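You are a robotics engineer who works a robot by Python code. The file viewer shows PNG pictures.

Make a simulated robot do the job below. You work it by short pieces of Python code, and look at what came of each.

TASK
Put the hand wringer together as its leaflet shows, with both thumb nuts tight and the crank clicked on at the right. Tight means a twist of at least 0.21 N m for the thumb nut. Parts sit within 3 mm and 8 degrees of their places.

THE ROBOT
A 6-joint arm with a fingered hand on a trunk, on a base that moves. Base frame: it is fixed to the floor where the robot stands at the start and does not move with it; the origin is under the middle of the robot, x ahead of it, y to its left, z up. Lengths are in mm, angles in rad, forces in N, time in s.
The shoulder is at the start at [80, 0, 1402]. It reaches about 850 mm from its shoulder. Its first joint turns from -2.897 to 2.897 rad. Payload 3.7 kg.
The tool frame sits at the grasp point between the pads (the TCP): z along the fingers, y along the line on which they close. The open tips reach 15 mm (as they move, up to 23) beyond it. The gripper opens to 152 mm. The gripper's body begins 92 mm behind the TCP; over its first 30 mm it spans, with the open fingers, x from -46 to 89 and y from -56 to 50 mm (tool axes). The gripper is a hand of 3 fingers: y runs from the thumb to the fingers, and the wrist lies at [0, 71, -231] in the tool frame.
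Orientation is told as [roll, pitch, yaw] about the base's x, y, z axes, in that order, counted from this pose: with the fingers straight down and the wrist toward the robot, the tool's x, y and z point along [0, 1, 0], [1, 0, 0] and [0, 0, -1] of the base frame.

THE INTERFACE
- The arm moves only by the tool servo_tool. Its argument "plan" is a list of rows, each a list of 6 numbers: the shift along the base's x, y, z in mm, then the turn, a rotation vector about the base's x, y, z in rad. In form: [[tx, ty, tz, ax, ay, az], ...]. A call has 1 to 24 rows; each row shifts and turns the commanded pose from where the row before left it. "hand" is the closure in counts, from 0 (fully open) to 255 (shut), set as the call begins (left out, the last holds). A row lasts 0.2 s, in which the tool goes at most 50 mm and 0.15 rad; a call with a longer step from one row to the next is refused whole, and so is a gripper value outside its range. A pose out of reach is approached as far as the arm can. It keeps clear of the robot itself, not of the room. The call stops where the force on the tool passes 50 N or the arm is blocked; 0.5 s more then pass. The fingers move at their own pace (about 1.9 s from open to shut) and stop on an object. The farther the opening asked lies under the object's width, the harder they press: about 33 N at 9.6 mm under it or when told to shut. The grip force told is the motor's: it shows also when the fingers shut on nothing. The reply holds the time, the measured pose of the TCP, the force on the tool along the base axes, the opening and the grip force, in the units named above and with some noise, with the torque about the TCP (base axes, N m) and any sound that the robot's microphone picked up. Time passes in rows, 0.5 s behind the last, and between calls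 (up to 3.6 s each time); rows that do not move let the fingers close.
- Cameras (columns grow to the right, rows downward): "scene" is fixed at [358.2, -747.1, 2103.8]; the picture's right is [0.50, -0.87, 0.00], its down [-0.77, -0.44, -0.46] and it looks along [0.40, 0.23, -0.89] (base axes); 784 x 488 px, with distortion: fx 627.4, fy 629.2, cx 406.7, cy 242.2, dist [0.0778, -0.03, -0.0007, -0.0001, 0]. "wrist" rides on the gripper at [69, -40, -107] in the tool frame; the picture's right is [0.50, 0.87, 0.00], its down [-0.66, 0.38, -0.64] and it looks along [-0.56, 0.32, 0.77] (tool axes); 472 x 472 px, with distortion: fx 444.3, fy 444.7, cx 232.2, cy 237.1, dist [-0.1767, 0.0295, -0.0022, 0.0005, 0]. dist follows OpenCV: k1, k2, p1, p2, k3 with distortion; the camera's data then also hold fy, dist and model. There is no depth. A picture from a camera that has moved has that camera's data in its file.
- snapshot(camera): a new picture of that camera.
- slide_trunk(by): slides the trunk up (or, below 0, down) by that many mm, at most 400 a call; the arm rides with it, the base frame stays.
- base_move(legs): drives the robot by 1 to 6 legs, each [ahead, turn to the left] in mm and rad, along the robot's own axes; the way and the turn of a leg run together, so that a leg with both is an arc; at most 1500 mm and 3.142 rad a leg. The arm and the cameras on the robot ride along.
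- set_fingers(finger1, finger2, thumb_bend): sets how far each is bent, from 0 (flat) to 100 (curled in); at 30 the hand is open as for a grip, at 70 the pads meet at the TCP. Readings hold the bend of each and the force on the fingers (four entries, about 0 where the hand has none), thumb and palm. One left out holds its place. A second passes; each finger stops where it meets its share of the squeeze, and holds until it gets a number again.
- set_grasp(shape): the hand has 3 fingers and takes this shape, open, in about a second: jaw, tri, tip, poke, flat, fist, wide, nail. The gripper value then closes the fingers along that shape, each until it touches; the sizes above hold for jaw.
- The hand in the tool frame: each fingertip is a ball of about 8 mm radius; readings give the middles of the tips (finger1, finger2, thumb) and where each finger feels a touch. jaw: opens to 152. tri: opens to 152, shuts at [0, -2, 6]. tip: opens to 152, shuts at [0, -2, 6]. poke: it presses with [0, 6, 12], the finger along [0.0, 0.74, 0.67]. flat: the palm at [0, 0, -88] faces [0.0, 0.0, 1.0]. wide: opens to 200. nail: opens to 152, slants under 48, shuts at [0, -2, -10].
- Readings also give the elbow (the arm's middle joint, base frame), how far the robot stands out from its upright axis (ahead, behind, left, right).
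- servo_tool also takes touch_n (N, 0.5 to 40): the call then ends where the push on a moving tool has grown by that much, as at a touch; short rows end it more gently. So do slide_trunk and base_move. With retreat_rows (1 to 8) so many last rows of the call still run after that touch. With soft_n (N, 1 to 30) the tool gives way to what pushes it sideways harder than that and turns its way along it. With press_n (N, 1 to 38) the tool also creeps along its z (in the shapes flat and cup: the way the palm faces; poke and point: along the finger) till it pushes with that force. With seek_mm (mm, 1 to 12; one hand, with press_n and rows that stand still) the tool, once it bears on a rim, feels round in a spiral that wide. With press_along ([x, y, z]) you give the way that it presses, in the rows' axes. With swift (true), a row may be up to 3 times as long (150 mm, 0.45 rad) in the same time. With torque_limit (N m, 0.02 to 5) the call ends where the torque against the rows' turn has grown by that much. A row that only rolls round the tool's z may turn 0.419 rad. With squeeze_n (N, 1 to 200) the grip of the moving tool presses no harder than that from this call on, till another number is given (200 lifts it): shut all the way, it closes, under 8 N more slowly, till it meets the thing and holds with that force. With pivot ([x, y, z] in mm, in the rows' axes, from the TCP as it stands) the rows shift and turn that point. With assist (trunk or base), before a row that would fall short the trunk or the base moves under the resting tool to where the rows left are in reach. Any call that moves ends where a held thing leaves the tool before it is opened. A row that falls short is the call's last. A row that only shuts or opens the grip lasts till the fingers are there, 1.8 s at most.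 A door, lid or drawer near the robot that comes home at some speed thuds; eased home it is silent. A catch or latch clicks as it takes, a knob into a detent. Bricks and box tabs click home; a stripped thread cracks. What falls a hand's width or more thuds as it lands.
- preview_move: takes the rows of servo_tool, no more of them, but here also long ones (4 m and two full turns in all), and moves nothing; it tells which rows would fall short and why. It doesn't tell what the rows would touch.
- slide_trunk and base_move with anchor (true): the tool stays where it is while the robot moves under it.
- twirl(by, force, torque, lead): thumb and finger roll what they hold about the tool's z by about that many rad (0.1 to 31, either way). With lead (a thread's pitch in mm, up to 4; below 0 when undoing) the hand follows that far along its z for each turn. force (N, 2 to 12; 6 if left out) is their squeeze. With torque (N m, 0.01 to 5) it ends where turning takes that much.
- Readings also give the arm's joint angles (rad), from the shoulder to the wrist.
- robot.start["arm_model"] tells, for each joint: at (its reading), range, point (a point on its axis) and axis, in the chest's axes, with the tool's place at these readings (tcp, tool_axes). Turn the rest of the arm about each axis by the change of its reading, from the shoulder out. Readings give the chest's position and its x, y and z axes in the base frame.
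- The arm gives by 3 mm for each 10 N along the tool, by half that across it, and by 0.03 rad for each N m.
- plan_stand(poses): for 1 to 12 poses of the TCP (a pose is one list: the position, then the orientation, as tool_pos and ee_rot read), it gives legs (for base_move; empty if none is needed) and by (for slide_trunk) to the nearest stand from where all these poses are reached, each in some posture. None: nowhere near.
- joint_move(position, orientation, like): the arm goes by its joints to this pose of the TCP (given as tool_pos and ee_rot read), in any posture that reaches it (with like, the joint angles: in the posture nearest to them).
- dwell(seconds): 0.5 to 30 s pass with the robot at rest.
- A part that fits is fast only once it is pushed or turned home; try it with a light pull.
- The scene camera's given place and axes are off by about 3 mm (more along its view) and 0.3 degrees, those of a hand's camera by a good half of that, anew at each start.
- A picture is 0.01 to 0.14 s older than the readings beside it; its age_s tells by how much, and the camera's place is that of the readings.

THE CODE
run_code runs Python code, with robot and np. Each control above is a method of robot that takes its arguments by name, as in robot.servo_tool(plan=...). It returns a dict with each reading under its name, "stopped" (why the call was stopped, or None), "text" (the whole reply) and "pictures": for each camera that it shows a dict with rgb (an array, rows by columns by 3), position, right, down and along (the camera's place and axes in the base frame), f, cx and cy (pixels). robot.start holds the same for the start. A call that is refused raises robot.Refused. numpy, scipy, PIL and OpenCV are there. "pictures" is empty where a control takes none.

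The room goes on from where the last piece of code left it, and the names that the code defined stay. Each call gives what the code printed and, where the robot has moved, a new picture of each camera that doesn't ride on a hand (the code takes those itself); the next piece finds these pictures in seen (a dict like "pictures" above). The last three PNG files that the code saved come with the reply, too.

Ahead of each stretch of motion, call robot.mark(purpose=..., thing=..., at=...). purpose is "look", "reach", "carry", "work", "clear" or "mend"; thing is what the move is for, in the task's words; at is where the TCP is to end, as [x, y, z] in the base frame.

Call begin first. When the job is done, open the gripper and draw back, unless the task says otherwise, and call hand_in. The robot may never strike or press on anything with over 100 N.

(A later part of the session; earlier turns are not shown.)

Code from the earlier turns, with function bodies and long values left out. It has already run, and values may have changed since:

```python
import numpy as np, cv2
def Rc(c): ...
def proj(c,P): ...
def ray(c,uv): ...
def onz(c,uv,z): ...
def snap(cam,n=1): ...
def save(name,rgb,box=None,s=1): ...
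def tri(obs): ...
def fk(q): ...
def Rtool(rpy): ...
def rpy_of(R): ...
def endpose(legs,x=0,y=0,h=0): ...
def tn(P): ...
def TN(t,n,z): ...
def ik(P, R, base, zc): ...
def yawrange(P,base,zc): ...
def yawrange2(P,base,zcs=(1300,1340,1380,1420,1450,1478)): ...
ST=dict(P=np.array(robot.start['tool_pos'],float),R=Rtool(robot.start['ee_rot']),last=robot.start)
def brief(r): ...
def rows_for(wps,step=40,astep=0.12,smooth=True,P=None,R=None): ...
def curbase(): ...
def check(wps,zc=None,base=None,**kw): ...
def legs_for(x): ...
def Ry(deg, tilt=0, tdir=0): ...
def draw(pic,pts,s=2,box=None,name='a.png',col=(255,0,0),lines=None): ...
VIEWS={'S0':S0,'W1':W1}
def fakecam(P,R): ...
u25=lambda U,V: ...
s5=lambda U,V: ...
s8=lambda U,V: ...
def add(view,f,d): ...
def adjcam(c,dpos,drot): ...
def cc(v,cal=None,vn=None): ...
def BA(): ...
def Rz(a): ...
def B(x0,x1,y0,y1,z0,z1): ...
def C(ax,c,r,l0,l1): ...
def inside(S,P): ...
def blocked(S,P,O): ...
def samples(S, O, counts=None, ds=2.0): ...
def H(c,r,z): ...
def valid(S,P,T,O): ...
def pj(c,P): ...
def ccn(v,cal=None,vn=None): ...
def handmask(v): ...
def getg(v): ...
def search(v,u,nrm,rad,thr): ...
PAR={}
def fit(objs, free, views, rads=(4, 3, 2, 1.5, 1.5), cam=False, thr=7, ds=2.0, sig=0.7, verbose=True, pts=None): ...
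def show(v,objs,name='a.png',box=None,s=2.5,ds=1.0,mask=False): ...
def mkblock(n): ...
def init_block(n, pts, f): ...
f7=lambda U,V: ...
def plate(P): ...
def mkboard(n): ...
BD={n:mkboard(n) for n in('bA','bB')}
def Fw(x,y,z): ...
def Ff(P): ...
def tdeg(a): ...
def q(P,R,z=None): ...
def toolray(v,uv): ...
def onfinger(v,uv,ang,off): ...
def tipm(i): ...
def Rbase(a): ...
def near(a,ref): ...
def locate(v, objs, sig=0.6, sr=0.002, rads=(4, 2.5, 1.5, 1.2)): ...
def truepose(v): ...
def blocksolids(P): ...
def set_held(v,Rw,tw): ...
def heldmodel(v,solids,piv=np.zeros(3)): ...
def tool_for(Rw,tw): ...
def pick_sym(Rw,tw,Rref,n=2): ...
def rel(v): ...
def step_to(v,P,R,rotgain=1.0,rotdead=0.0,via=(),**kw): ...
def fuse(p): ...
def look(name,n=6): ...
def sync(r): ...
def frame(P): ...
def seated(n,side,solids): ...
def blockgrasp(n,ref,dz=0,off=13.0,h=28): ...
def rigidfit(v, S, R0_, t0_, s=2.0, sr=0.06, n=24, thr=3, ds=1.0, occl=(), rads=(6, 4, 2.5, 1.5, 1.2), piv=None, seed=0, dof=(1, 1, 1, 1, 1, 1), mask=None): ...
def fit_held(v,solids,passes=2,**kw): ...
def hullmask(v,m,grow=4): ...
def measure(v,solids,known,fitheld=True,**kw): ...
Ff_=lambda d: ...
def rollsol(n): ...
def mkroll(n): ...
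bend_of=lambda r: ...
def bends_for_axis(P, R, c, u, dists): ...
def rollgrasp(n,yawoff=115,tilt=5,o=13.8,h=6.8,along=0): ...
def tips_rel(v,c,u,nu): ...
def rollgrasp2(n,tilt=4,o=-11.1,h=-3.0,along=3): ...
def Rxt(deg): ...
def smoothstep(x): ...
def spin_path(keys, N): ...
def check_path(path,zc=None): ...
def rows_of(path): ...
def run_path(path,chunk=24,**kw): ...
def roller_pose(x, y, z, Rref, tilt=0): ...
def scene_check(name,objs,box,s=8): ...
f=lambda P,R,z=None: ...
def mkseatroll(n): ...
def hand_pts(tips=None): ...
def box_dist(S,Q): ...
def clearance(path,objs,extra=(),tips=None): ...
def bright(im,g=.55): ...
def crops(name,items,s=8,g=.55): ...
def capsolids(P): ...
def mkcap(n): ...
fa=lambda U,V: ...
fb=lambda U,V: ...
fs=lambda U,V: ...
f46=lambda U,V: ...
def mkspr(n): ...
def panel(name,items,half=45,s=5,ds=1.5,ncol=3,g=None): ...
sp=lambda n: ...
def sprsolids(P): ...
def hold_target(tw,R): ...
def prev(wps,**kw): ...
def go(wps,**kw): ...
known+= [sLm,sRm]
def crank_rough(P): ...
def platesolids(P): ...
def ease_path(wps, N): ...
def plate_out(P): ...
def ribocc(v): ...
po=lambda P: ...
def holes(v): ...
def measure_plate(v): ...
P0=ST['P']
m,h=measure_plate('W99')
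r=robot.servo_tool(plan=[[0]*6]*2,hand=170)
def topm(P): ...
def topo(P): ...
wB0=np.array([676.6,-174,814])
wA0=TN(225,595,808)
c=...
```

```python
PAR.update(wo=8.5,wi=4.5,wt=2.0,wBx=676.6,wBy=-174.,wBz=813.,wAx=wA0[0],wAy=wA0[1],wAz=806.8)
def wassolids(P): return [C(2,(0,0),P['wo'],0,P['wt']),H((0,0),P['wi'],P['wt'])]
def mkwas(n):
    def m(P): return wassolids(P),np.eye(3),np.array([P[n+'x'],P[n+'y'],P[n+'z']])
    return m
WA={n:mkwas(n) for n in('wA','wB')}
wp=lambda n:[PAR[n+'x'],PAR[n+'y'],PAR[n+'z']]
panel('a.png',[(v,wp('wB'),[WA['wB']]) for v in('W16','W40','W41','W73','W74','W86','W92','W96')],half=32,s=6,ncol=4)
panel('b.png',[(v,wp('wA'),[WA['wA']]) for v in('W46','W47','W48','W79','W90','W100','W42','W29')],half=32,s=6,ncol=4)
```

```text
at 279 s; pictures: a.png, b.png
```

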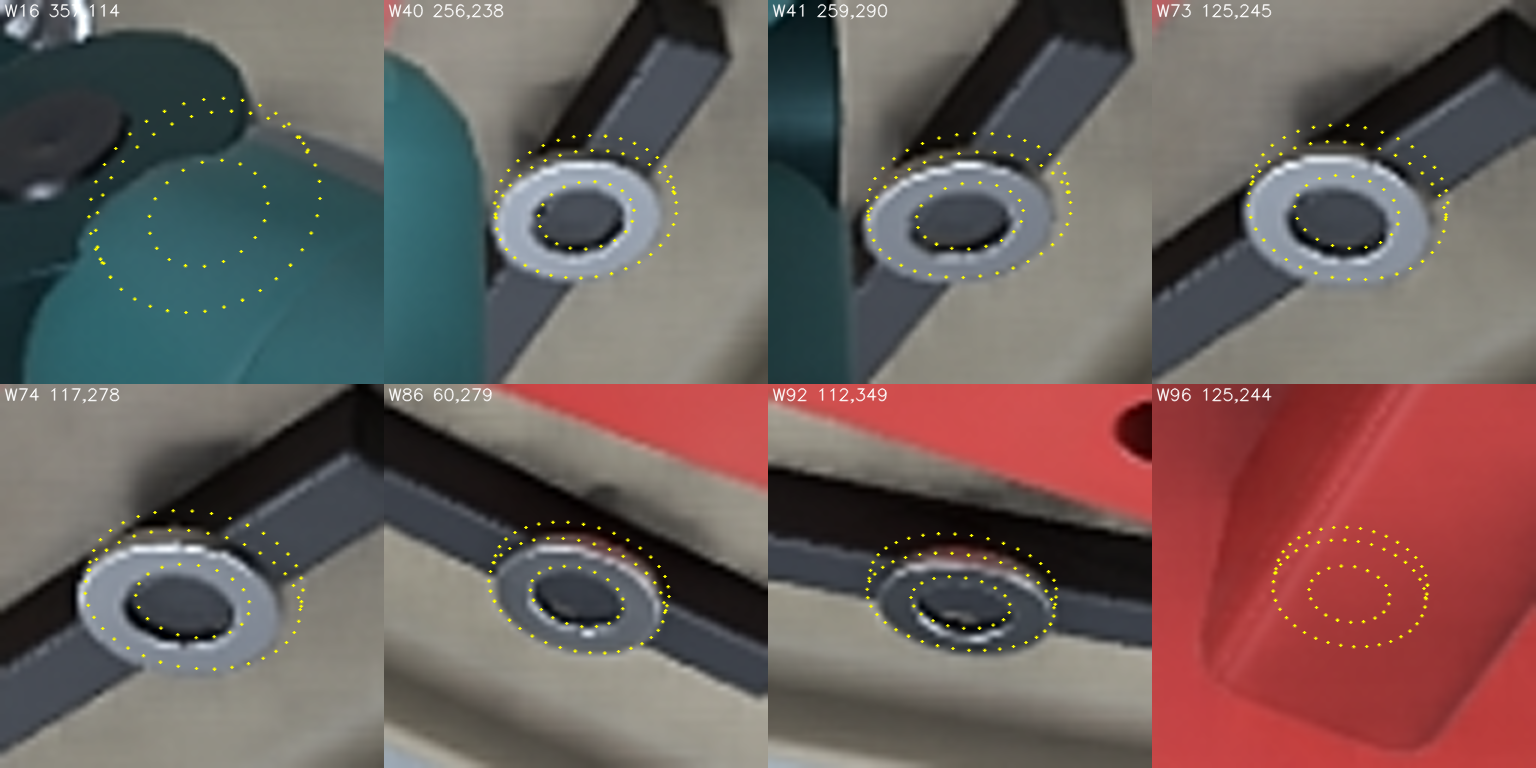

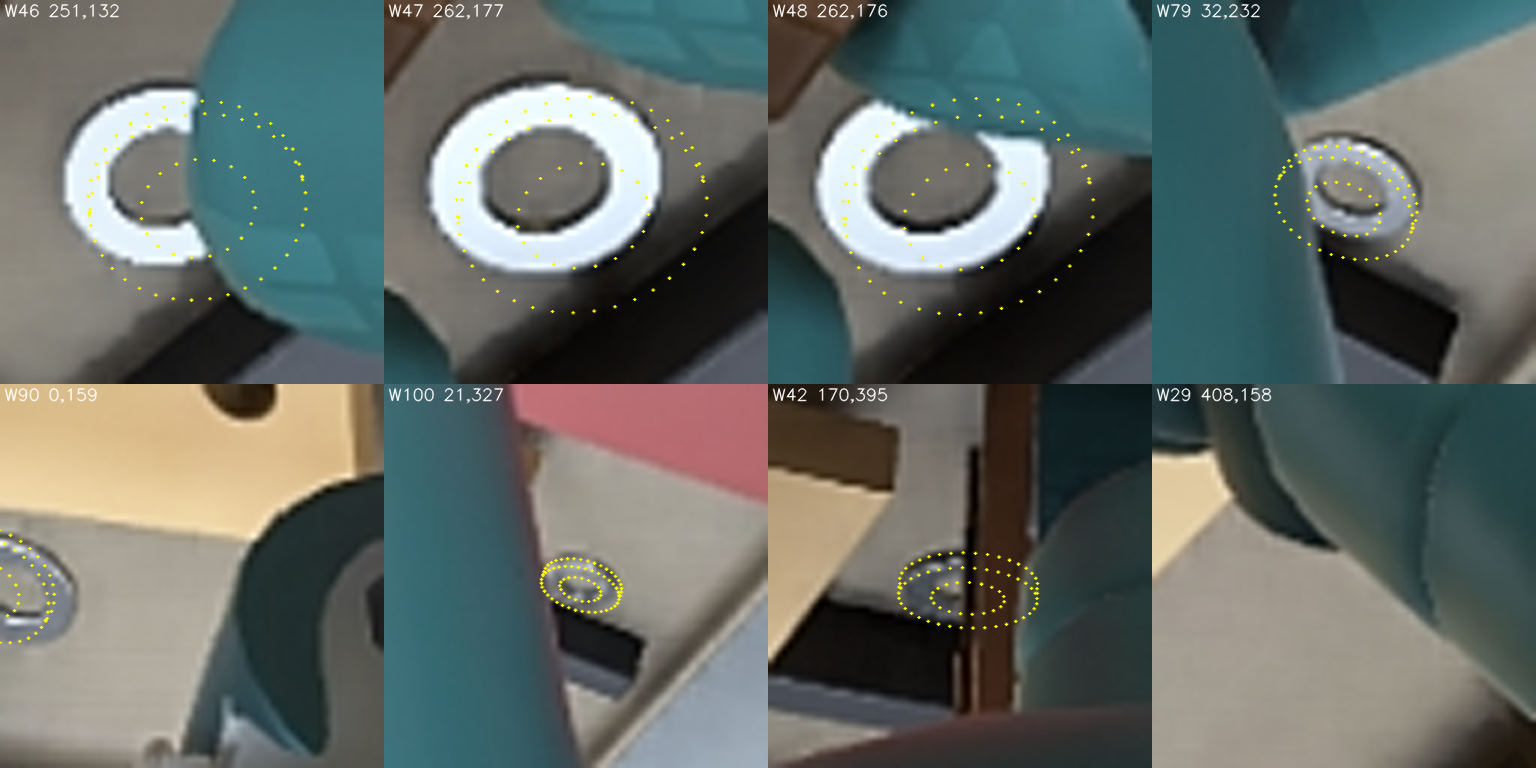

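```python
PAR.update(wo=8.,wi=4.3,wt=1.5)
def pix(x0,y0,X,Y,s=6): return [x0+(X+.5)/s-.5,y0+(Y+.5)/s-.5]
pA=onz(ccn('W47'),[pix(262,177,546-384,178)],808.3)[0]; PAR['wAx'],PAR['wAy']=pA[:2]
pB,res=tri([(ccn('W40'),pix(256,238,577-384,219)),(ccn('W41'),pix(259,290,960-768,222)),(ccn('W73'),pix(125,245,1337-1152,219)),(ccn('W74'),pix(117,278,179,607-384)),(ccn('W86'),pix(60,279,578-384,598-384)),(ccn('W92'),pix(112,349,965-768,607-384))]); print(pB,res)
PAR['wBx'],PAR['wBy'],PAR['wBz']=pB[0],pB[1],pB[2]-1.5
fit([(WA['wA'],['W47'])],dict(wAx=1,wAy=1,wo=.5,wi=.5,wt=.3),['W47'],rads=(2,1.5,1.2),ds=.6)
fit([(WA['wB'],None)],dict(wBx=1,wBy=1,wBz=1),['W40','W41','W73','W74'],rads=(2,1.5,1.2),ds=.6)
print(tn(np.array(wp('wA'))),tn(np.array(wp('wB'))))
# small rail
c=ccn('W73'); e=onz(c,[u25(463,617),u25(484,641),u25(484,660),u25(465,641),u25(190,815),u25(214,834)],PAR['wBz']); print([tn(x) for x in e])
a=onz(c,[u25(466,640),u25(485,660),u25(191,815),u25(214,834)],PAR['wBz']); rc=a.mean(0); d=(a[0]+a[1]-a[2]-a[3])/2
PAR.update(r0x=rc[0],r0y=rc[1],r0a=np.arctan2(d[1],d[0]),r0l=np.linalg.norm(d)/2,r0w=3.2,r0z=PAR['wBz'])
def rail0(P): return [B(-P['r0l'],P['r0l'],-P['r0w'],P['r0w'],P['zt'],P['r0z'])],Rz(P['r0a']),np.array([P['r0x'],P['r0y'],0])
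fit([(rail0,None),(WA['wB'],None)],dict(r0x=2,r0y=2,r0a=.03,r0l=2,r0w=1,r0z=1,wBx=1,wBy=1,wBz=1),['W40','W41','W73','W74','W86','W92'],ds=1.)
print(tn(np.array([PAR['r0x'],PAR['r0y'],0])),tdeg(PAR['r0a']),Rz(PAR['r0a']).T@(np.array(wp('wB'))-[PAR['r0x'],PAR['r0y'],0]))
panel('a.png',[(v,wp('wB'),[WA['wB'],rail0]) for v in('W40','W74','W86')]+[(v,wp('wA'),[WA['wA'],BD['bB']]) for v in('W47','W79','W46')],half=60,s=4,ncol=3)
```

```text
[ 677.63227637 -173.77378374  816.11965948] [[0.1, 0.2], [0.0, 0.2], [-0.1, -0.8], [0.3, -0.3], [0.2, 0.4], [-0.7, 0.1]]
n 32 median|r| 0.15 wAx=635.9(0.4) wAy=-39.2(0.3) wo=8.0(0.4) wi=4.3(0.5) wt=1.4938(0.2825)
n 578 median|r| 0.33 wBx=677.3(0.3) wBy=-173.4(0.2) wBz=814.7(0.3)
[229. 595. 807.] [369. 594. 815.]
[array([397., 599., 815.]), array([395., 592., 815.]), array([391., 588., 815.]), array([392., 594., 815.]), array([303., 599., 815.]), array([301., 591., 815.])]
n 1365 median|r| 0.28 r0x=670.0(0.4) r0y=-152.2(1.4) r0a=-1.2845(0.0010) r0l=44.4(1.4) r0w=3.8(0.0) r0z=814.0(0.1) wBx=677.6(0.1) wBy=-173.6(0.0) wBz=814.9(0.1)
[347. 593.   0.] -91.09639703144359 [ 22.66267415   1.21725903 814.86882344]
at 279 s; pictures: a.png
```

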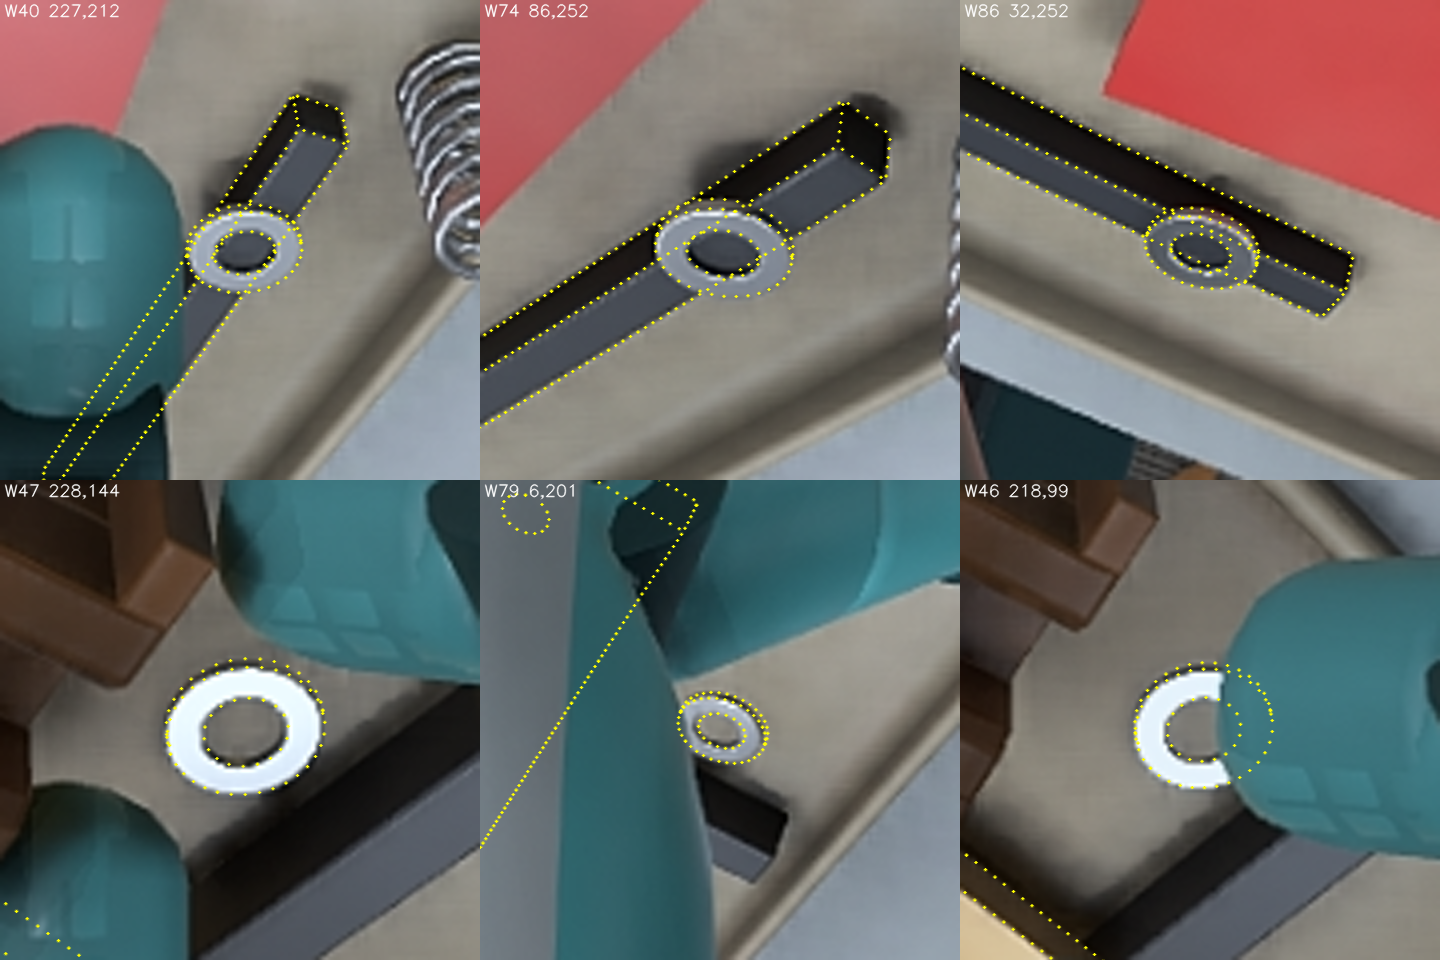

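```python
ST['P'],ST['R']=truepose('W100'); P0=ST['P']; b,zc=curbase()
wB=np.array([PAR['wBx'],PAR['wBy'],0]); YW=-121
w=[(P0+[0,0,32],None),(TN(560,640,1060),Ry(-165)),(TN(440,612,1005),Ry(-140)),(wB+[0,0,915],Ry(YW))]
path=ease_path(w,14); check_path(path); clearance(path,[frame,topm,crank_rough])
t=robot.preview_move(plan=rows_of(path+[(wB+[0,0,860],Ry(YW)),(wB+[0,0,822],Ry(YW))]))['text']; print(t); print(q(wB+[0,0,822],Ry(YW)))
if t.startswith('every'):
    robot.mark(purpose='reach',thing='first washer',at=[float(x) for x in wB+[0,0,826]])
    r=run_path(path)
    r=robot.set_grasp(shape='nail'); ST['last']=r; brief(r)
    look('W101'); save('a.png',VIEWS['W101']['rgb'],None,2.5)
```

```text
['0.31/448/2.2', '0.25/439/2.3', '0.23/428/2.3', '0.18/396/2.3', '0.15/366/2.4', '0.13/348/2.4', '0.13/338/2.3', '0.14/335/2.2', '0.17/338/2.1', '0.21/344/2.0', '0.28/359/1.9', '0.33/374/1.9', '0.37/386/1.8', '0.39/391/1.8'] max step 50.4 0.121
clear 8(5) 19(5) 21(5) 20(5) 29(5) 20(5) 31(5) 44(6) 61(7) 75(7) 96(7) 115(7) 113(6) 111(6)
every row is in reach
fingertips at the last pose, as now bent (base frame): [[700.0, -195.0, 817.0], [644.0, -182.0, 816.0], [684.0, -139.0, 816.0]]
m0.66 D471 q=[ 0.4  -0.21  0.    1.61  0.71 -1.35  1.57] elbow [ 332.  325. 1131.]
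Traceback (most recent call last):
  File "code145", line 8, in <module>
    r=run_path(path)
  File "code58", line 5, in run_path
    r=robot.servo_tool(plan=rows_of(path[i:i+chunk]),**kw); ST['last']=r
Refused: row 5 steps farther than a row can; nothing moved
at 279 s; pictures: scene
```

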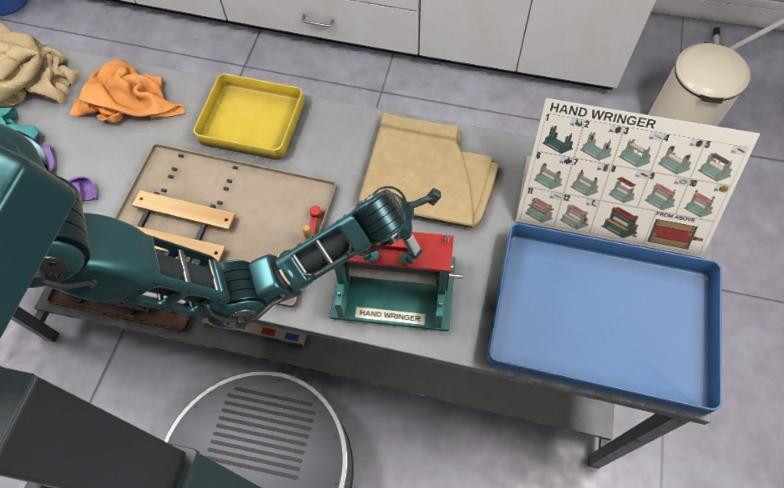

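```python
path=ease_path(w,16); check_path(path)
r=run_path(path)
r=robot.set_grasp(shape='nail'); ST['last']=r; brief(r)
look('W101'); save('a.png',VIEWS['W101']['rgb'],None,2.5)
```

```text
['0.31/449/2.2', '0.26/440/2.3', '0.24/433/2.3', '0.20/409/2.3', '0.17/381/2.4', '0.14/359/2.4', '0.13/346/2.4', '0.13/338/2.3', '0.14/335/2.2', '0.16/336/2.2', '0.19/340/2.1', '0.24/349/2.0', '0.29/363/1.9', '0.34/377/1.9', '0.37/386/1.8', '0.39/391/1.8'] max step 45.7 0.102
  row 24 err [-3.4  0.3  2. ] F [0.5, -0.4, -0.6] fingers [0.1, 0.1, 0.0, 0.1, 0.0, 0.0] None
stopped: None | clock=283.1 tool_pos=[672.8, -172.5, 917.1] ee_rot=[-0.003, 0.001, -1.804] ft_force=[0.7, 0.1, -0.5] ft_torque=[-0.02, 0.02, 0.0] finger_gap=142.8 gripper_force=0.1 bend=[30.0, 30.0, 32.0] finger forces=[0.1, 0.0, 0.0, 0.0, 0.0, 0.0] fingertips=[[70.9, 42.1, 6.6], [-72.2, 41.6, 6.5], [-0.1, -82.6, 6.7]] joint angles=[0.396, -0.251, 0.0, 2.002, 0.691, -1.616, 1.798]
    chest [370.7, -246.3, 1472.3] elbow [397.4, -219.0, 1133.0] base [368.6, -244.6, 0.305]
at 283 s; pictures: scene, a.png
```

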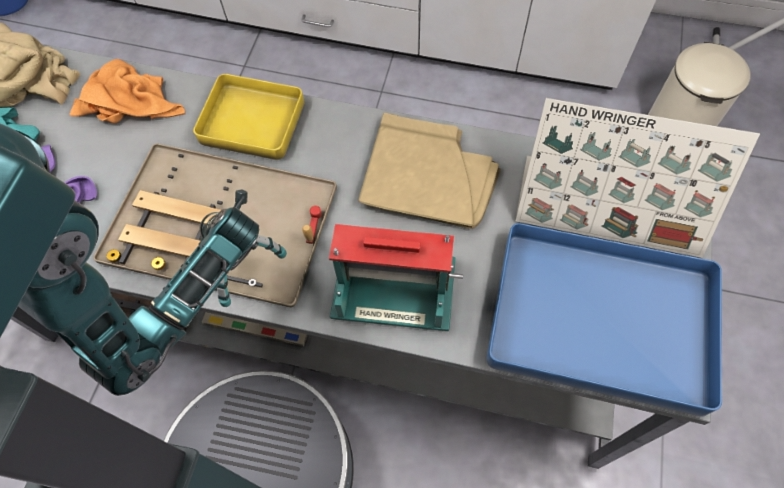

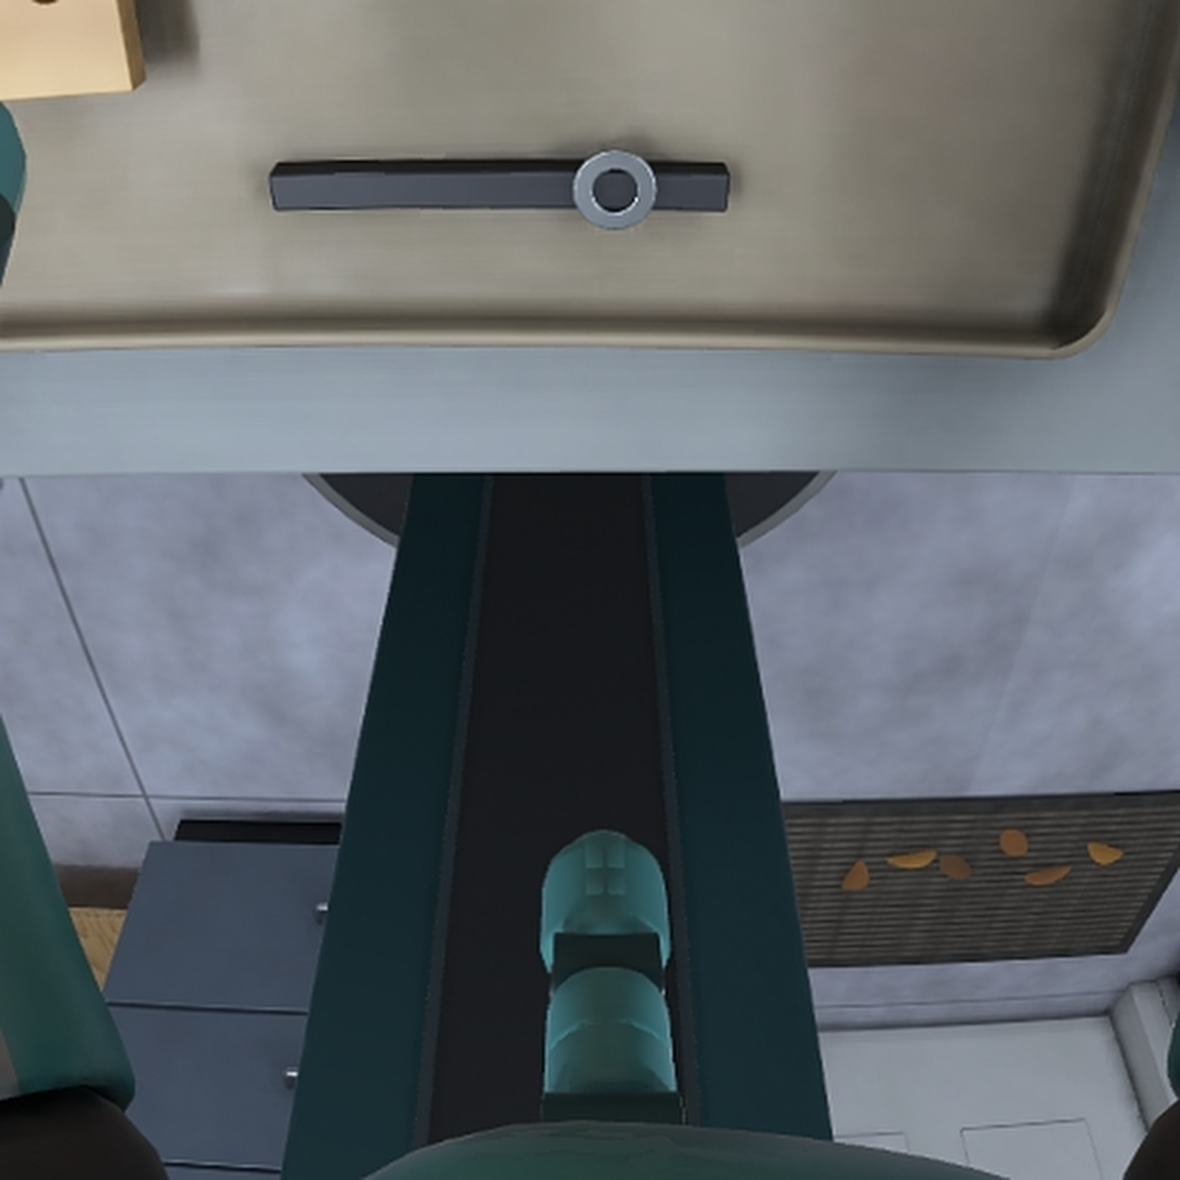

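```python
Pt,Rt=locate('W101',[rail0,WA['wB'],BD['bB']]); print(Pt-wB)
ST['P'],ST['R']=Pt,Rt
path=ease_path([(wB+[0,0,846],Ry(YW))],7)
r=run_path(path,hand=211); brief(r)
look('W102'); Pt,Rt=locate('W102',[rail0,WA['wB']]); print(Pt-wB,Pt-np.array(r['tool_pos']))
show('W102',[rail0,WA['wB']],'a.png',s=2.8,ds=2)
c=ccn('W101'); print([tn(x) for x in onz(c,[u25(600,325),u25(600,345)],816)])
```

```text
locate W101 276 0.3 [-0.0855  0.9219 -1.0981  0.003   0.0004  0.0029]
[ -2.91908578   1.85264831 915.18826481]
  row 24 err [ 0.7 -1.3  0.1] F [-0.4, 0.3, 0.4] fingers [0.1, 0.1, 0.1, 0.0, 0.1, 0.0] None
stopped: None | clock=285.0 tool_pos=[677.2, -174.3, 846.1] ee_rot=[0.009, 0.001, -1.805] ft_force=[-0.4, 0.3, 0.4] ft_torque=[0.0, 0.01, -0.05] finger_gap=50.3 gripper_force=0.1 bend=[64.0, 65.0, 47.0] finger forces=[0.1, 0.1, 0.1, 0.0, 0.1, 0.0] fingertips=[[25.5, 14.0, -9.0], [-24.1, 13.7, -9.1], [0.3, -38.9, -0.1]] joint angles=[0.4, -0.23, 0.0, 1.721, 0.698, -1.412, 1.621]
    joints allow a turn about the tool's z of : [1.047, -1.047]
    chest [370.8, -246.4, 1472.3] elbow [401.6, -218.1, 1133.4] base [368.6, -244.6, 0.305]
locate W102 142 0.23 [-0.3452  1.2449 -0.2518  0.003   0.0009  0.0008]
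[  0.87959509   0.16058892 845.63870545] [ 1.2717324   0.86486918 -0.46129455]
[array([367., 565., 816.]), array([367., 560., 816.])]
at 285 s; pictures: scene, a.png
```

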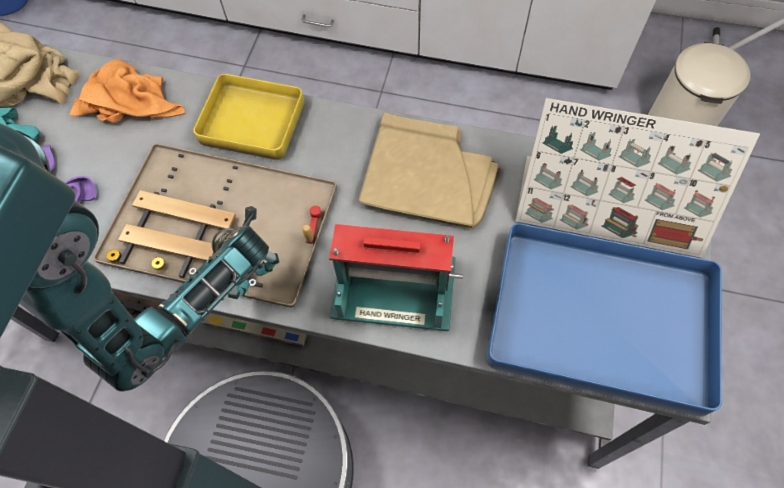

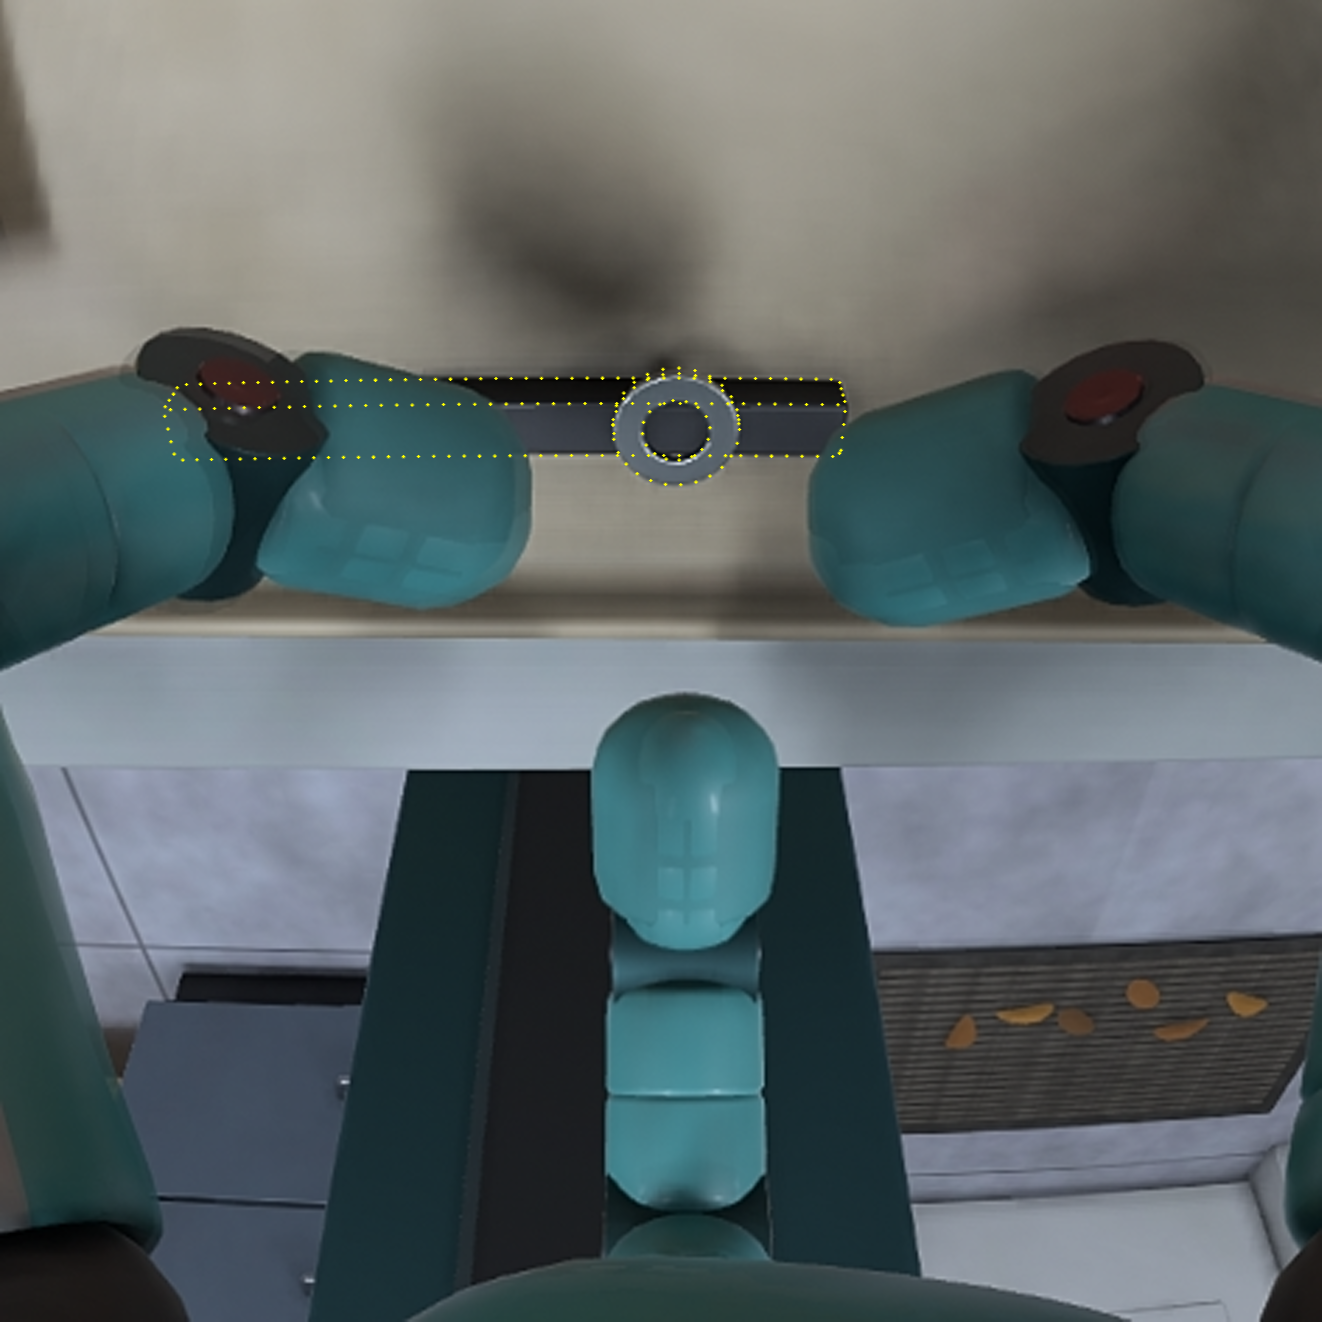

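```python
r=robot.dwell(seconds=.5); ST['last']=r; brief(r)
look('W103'); Pt,Rt=locate('W103',[rail0,WA['wB']]); print(Pt-wB,Pt-np.array(r['tool_pos']))
show('W103',[rail0,WA['wB']],'a.png',s=2.8,ds=2)
VIEWS['S9']=snap('scene',8); show('S9',[],'b.png',box=(200,200,310,320),s=9)
```

```text
stopped: None | clock=286.0 tool_pos=[677.4, -174.3, 846.1] ee_rot=[0.009, 0.001, -1.805] ft_force=[0.0, -0.5, 0.8] ft_torque=[0.01, -0.02, 0.0] finger_gap=26.8 gripper_force=0.1 bend=[69.0, 69.0, 55.0] finger forces=[0.0, 0.0, 0.0, 0.0, 0.0, 0.0] fingertips=[[18.1, 11.1, -10.1], [-19.0, 11.0, -10.4], [-0.5, -22.7, -9.9]] joint angles=[0.4, -0.229, 0.0, 1.721, 0.698, -1.412, 1.621]
    mean force : [-0.07, -0.06, -0.17]
    chest [370.8, -246.3, 1472.3] elbow [401.6, -218.1, 1133.4] base [368.6, -244.6, 0.305]
locate W103 147 0.24 [-0.3827  1.2287 -0.2338  0.0028  0.0009  0.0005]
[  0.93664847   0.14211886 845.7110206 ] [ 1.12878577  0.84639913 -0.3889794 ]
at 286 s; pictures: scene, a.png, b.png
```

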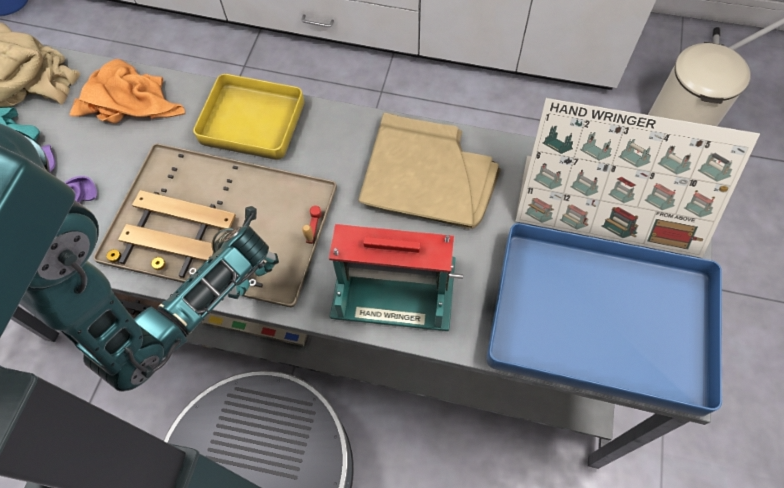

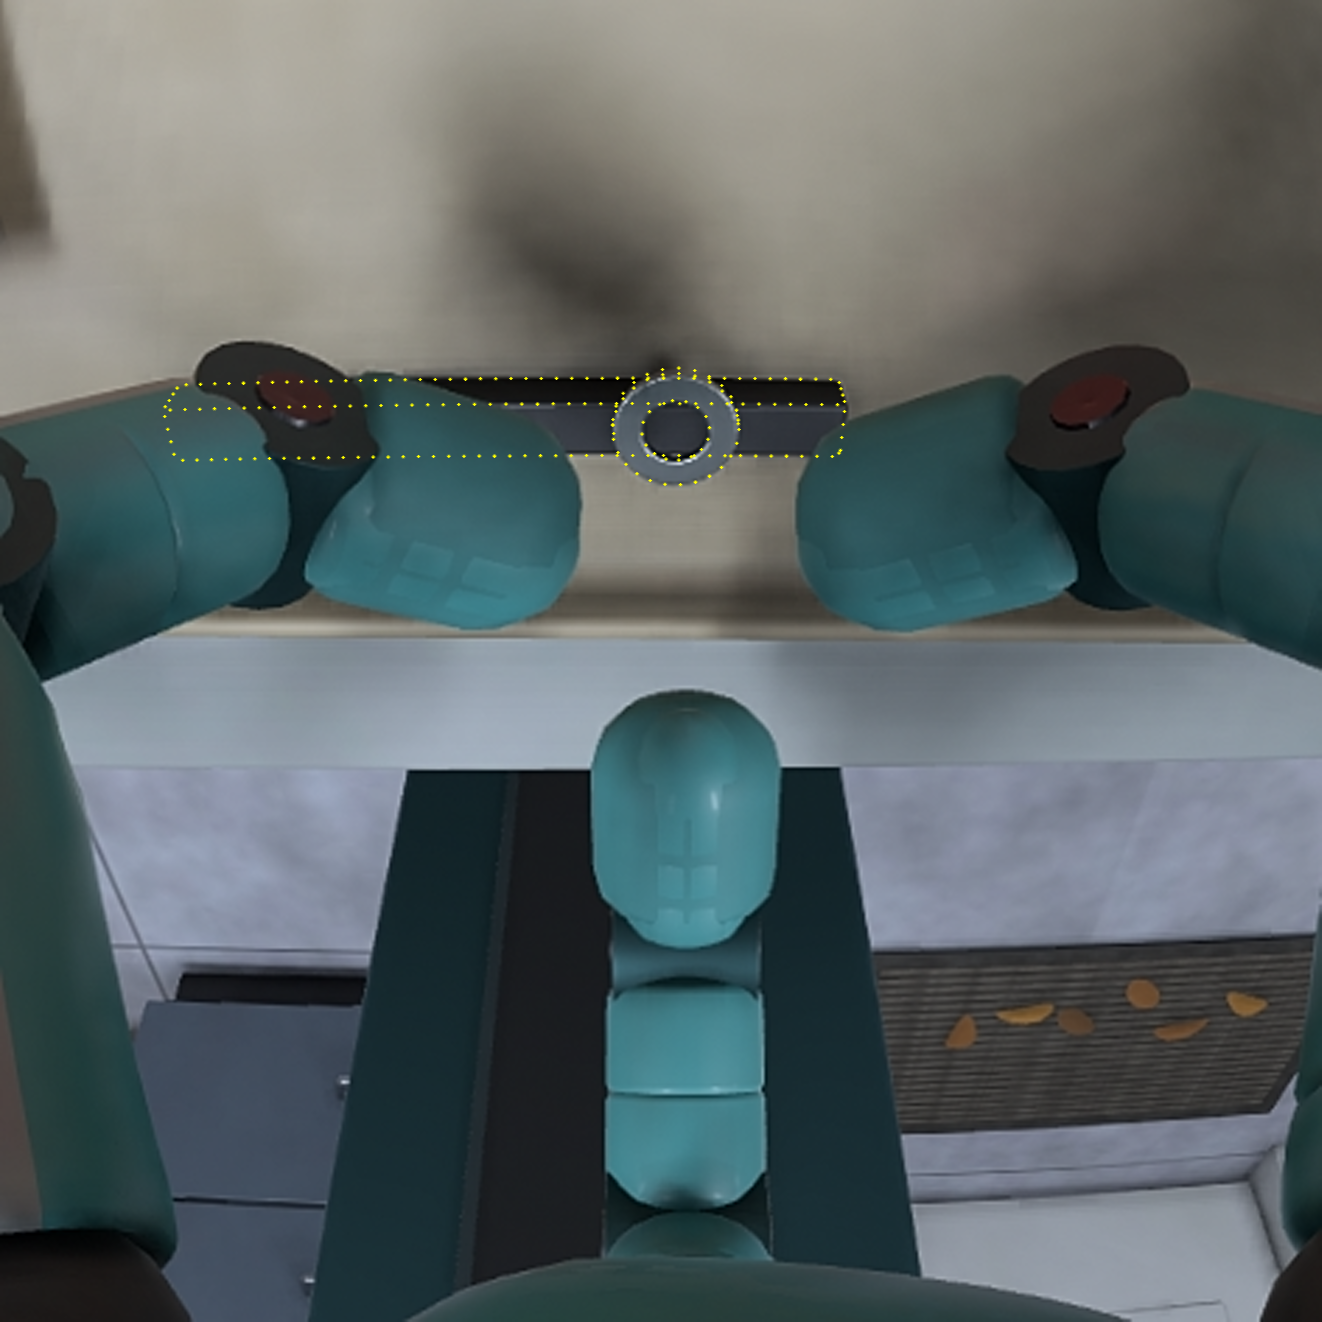

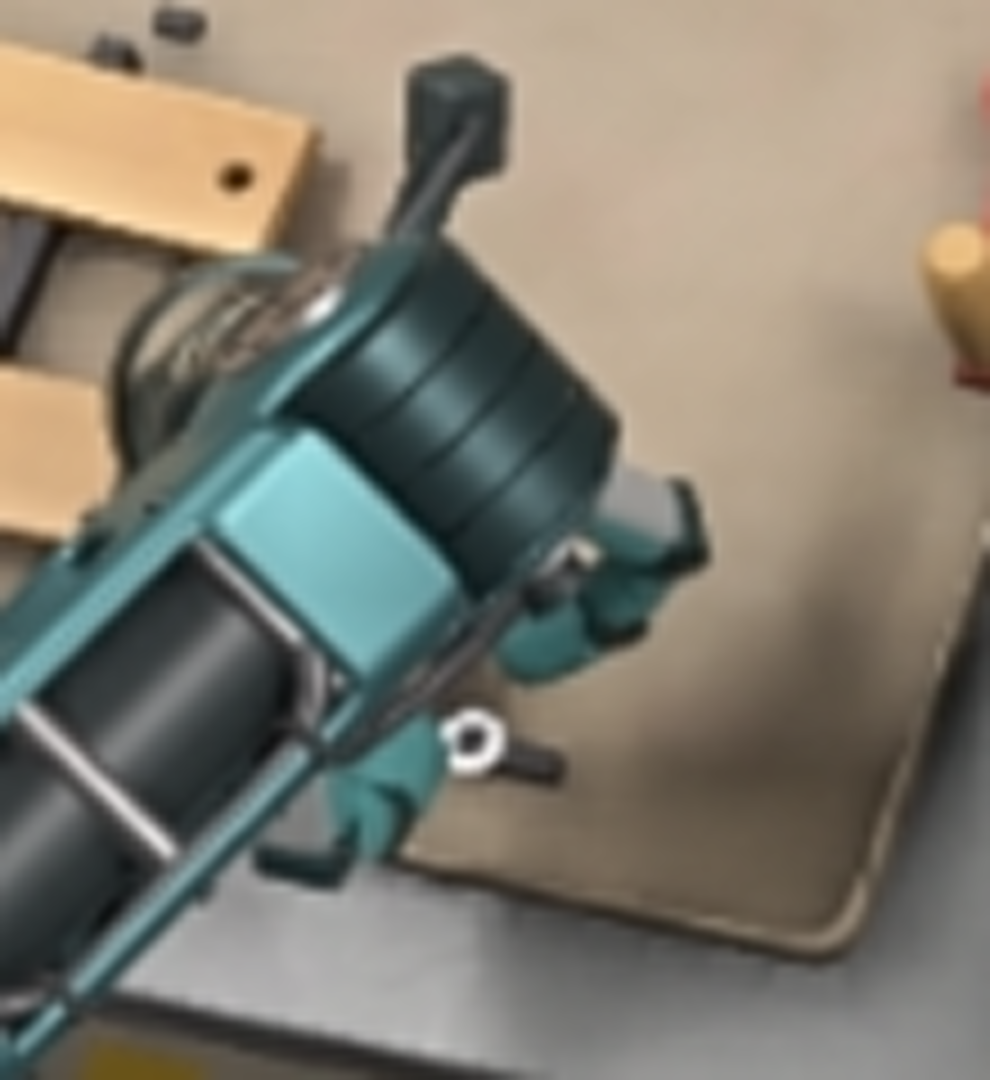

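```python
def infinger(v,uv,az,side,off=10.):
    Pt,Rt=truepose(v); c=ccn(v); o=Rt.T@(c['position']-Pt); d=Rt.T@ray(c,[uv])[0]
    a=np.array([np.cos(np.radians(az)),np.sin(np.radians(az)),0]); n=side*np.array([a[1],-a[0],0])
    s=(off-o@n)/(d@n); p=o+s*d; return round(p@a,1),round(p[2],1)
for off in (9,10.5):
    print('nail f1 joint',infinger('W103',[1090/2.8,402/2.8],30,1,off),'thumb joint',infinger('W103',[295/2.8,398/2.8],-90,-1,off))
    print('jaw  f1 joint',infinger('W73',[922/2.5,340/2.5],30,1,off),'thumb joint',infinger('W73',[358/2.5,385/2.5],-90,-1,off),'mid joint',infinger('W73',[55/2.5,455/2.5],-90,-1,off))
print('f1 outline',[infinger('W103',[x/2.8,y/2.8],30,1,0) for x,y in((797,520),(820,440),(900,405),(1005,376),(900,628),(1070,585))])
print(VIEWS['W73']['tips'],VIEWS['W103']['tips'])
```

```text
nail f1 joint (np.float64(43.5), np.float64(-19.5)) thumb joint (np.float64(43.0), np.float64(-18.5))
jaw  f1 joint (np.float64(40.1), np.float64(-12.7)) thumb joint (np.float64(33.7), np.float64(-16.2)) mid joint (np.float64(53.8), np.float64(-43.3))
nail f1 joint (np.float64(43.3), np.float64(-21.8)) thumb joint (np.float64(42.9), np.float64(-20.9))
jaw  f1 joint (np.float64(40.0), np.float64(-15.2)) thumb joint (np.float64(33.9), np.float64(-18.7)) mid joint (np.float64(53.5), np.float64(-45.0))
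f1 outline [(np.float64(13.6), np.float64(-3.3)), (np.float64(17.8), np.float64(9.4)), (np.float64(27.2), np.float64(8.8)), (np.float64(38.5), np.float64(5.0)), (np.float64(21.3), np.float64(-25.8)), (np.float64(36.0), np.float64(-29.4))]
[[ 19.6  12.1   7. ]
 [-19.3  11.7   6.7]
 [  0.2 -24.6   6.2]] [[ 18.1  11.1 -10.1]
 [-19.   11.  -10.4]
 [ -0.5 -22.7  -9.9]]
at 286 s; pictures: none, as the robot has not moved
```

```python
Pt,Rt=truepose('W103')
GC=np.array([-0.9,1.2,0])
G=wB+[0,0,820.]-Ry(YW)@GC
r=step_to('W103',G,Ry(YW),rotdead=.005,step=8,touch_n=2)
look('W104'); Pt,Rt=locate('W104',[rail0,WA['wB']]); print(Pt-G,Pt-np.array(r['tool_pos']))
show('W104',[rail0,WA['wB']],'a.png',box=(100,90,390,340),s=4.5,ds=2)
```

```text
stopped: None | clock=287.6 tool_pos=[678.4, -174.1, 821.1] ee_rot=[0.002, -0.007, -1.804] ft_force=[0.2, -0.3, 0.0] ft_torque=[0.02, -0.02, 0.01] finger_gap=25.8 gripper_force=0.1 bend=[69.0, 69.0, 55.0] finger forces=[0.0, 0.0, 0.0, 0.0, 0.1, 0.1] fingertips=[[18.1, 11.1, -10.1], [-18.1, 10.9, -10.9], [-0.5, -22.7, -9.9]] joint angles=[0.393, -0.204, 0.0, 1.599, 0.705, -1.339, 1.571]
    joints allow a turn about the tool's z of : [1.047, -1.396]
    chest [370.8, -246.3, 1472.3] elbow [412.0, -216.4, 1131.9] base [368.6, -244.6, 0.305]
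    meas-cmd [-0.3 -1.5  1.1] [-0.007 -0.     0.002]
locate W104 93 0.2 [-0.0246  1.414  -0.1211  0.0019  0.0003 -0.0009]
[0.99832695 0.10212601 1.07103675] [ 1.34573162  1.56314935 -0.02896325]
at 288 s; pictures: scene, a.png
```

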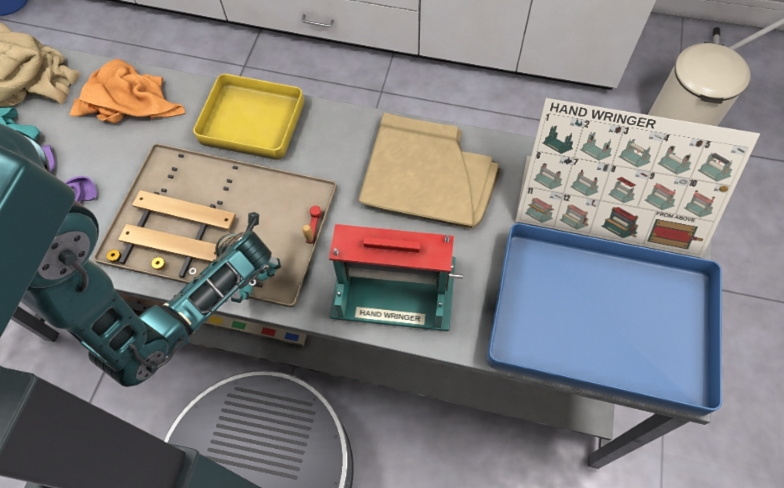

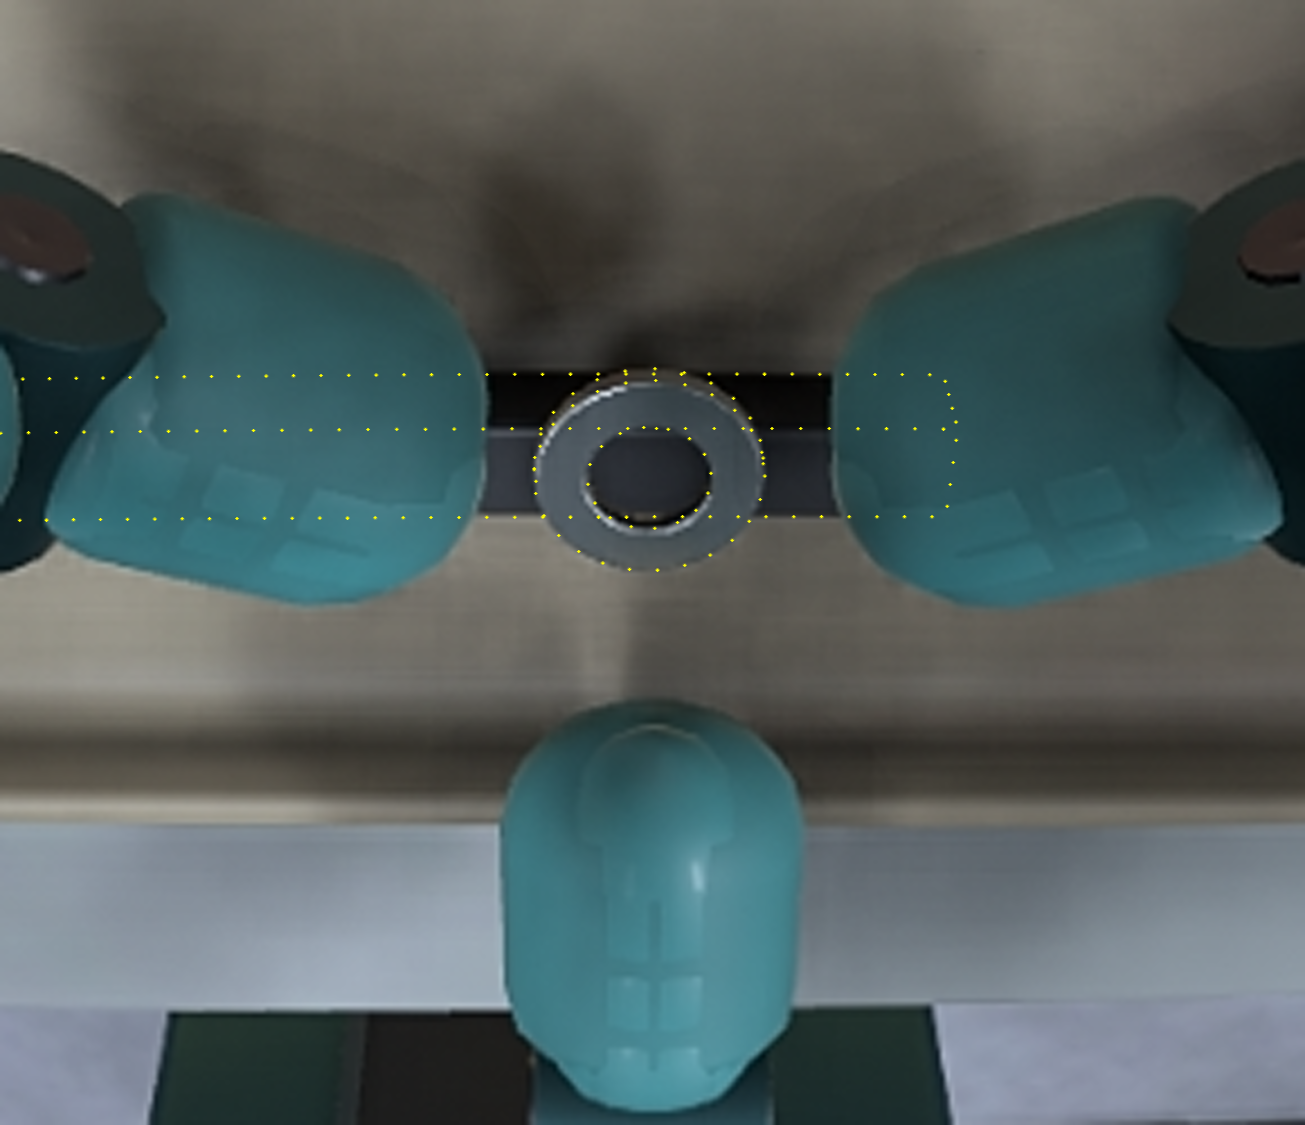

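```python
ST['P'],ST['R']=truepose('W104')
r=go([(ST['P']+[-.6,0,-13],None)],step=1.6,smooth=False,touch_n=1.5)
look('W105'); Pt,Rt=locate('W105',[rail0,WA['wB']]); print(Pt-wB,Pt-np.array(r['tool_pos']))
show('W105',[rail0,WA['wB']],'a.png',box=(100,90,390,340),s=4.5,ds=2)
```

```text
stopped: stopped in row 8: the force on the tool changed by as much as was asked; the commanded pose now lies on the row's line, as far along as the tool got | clock=289.8 tool_pos=[679.3, -174.7, 812.0] ee_rot=[0.002, -0.007, -1.804] ft_force=[0.4, 0.9, 0.2] ft_torque=[0.0, 0.01, 0.02] finger_gap=26.3 gripper_force=0.1 bend=[69.0, 69.0, 55.0] finger forces=[0.1, 0.3, 0.1, 0.0, 0.0, 0.1] fingertips=[[18.1, 11.1, -10.1], [-18.1, 10.9, -10.9], [-0.5, -22.7, -9.9]] joint angles=[0.393, -0.194, 0.0, 1.552, 0.71, -1.312, 1.546]
    joints allow a turn about the tool's z of : [1.047, -1.571]
    stopped in row 8 : the force on the tool changed by as much as was asked; the commanded pose now lies on the row's line, as far along as the tool got
    chest [371.0, -246.4, 1472.2] elbow [415.4, -219.8, 1134.4] base [368.6, -244.6, 0.305]
    meas-cmd [ 0.2 -2.2  3.9] [-0.002  0.001  0.001]
locate W105 65 0.36 [-0.0001  1.0968 -0.2349  0.0014 -0.0002 -0.0008]
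[  2.85846113   0.13735382 811.88306656] [ 1.15059843  1.24163409 -0.11693344]
at 290 s; pictures: scene, a.png
```

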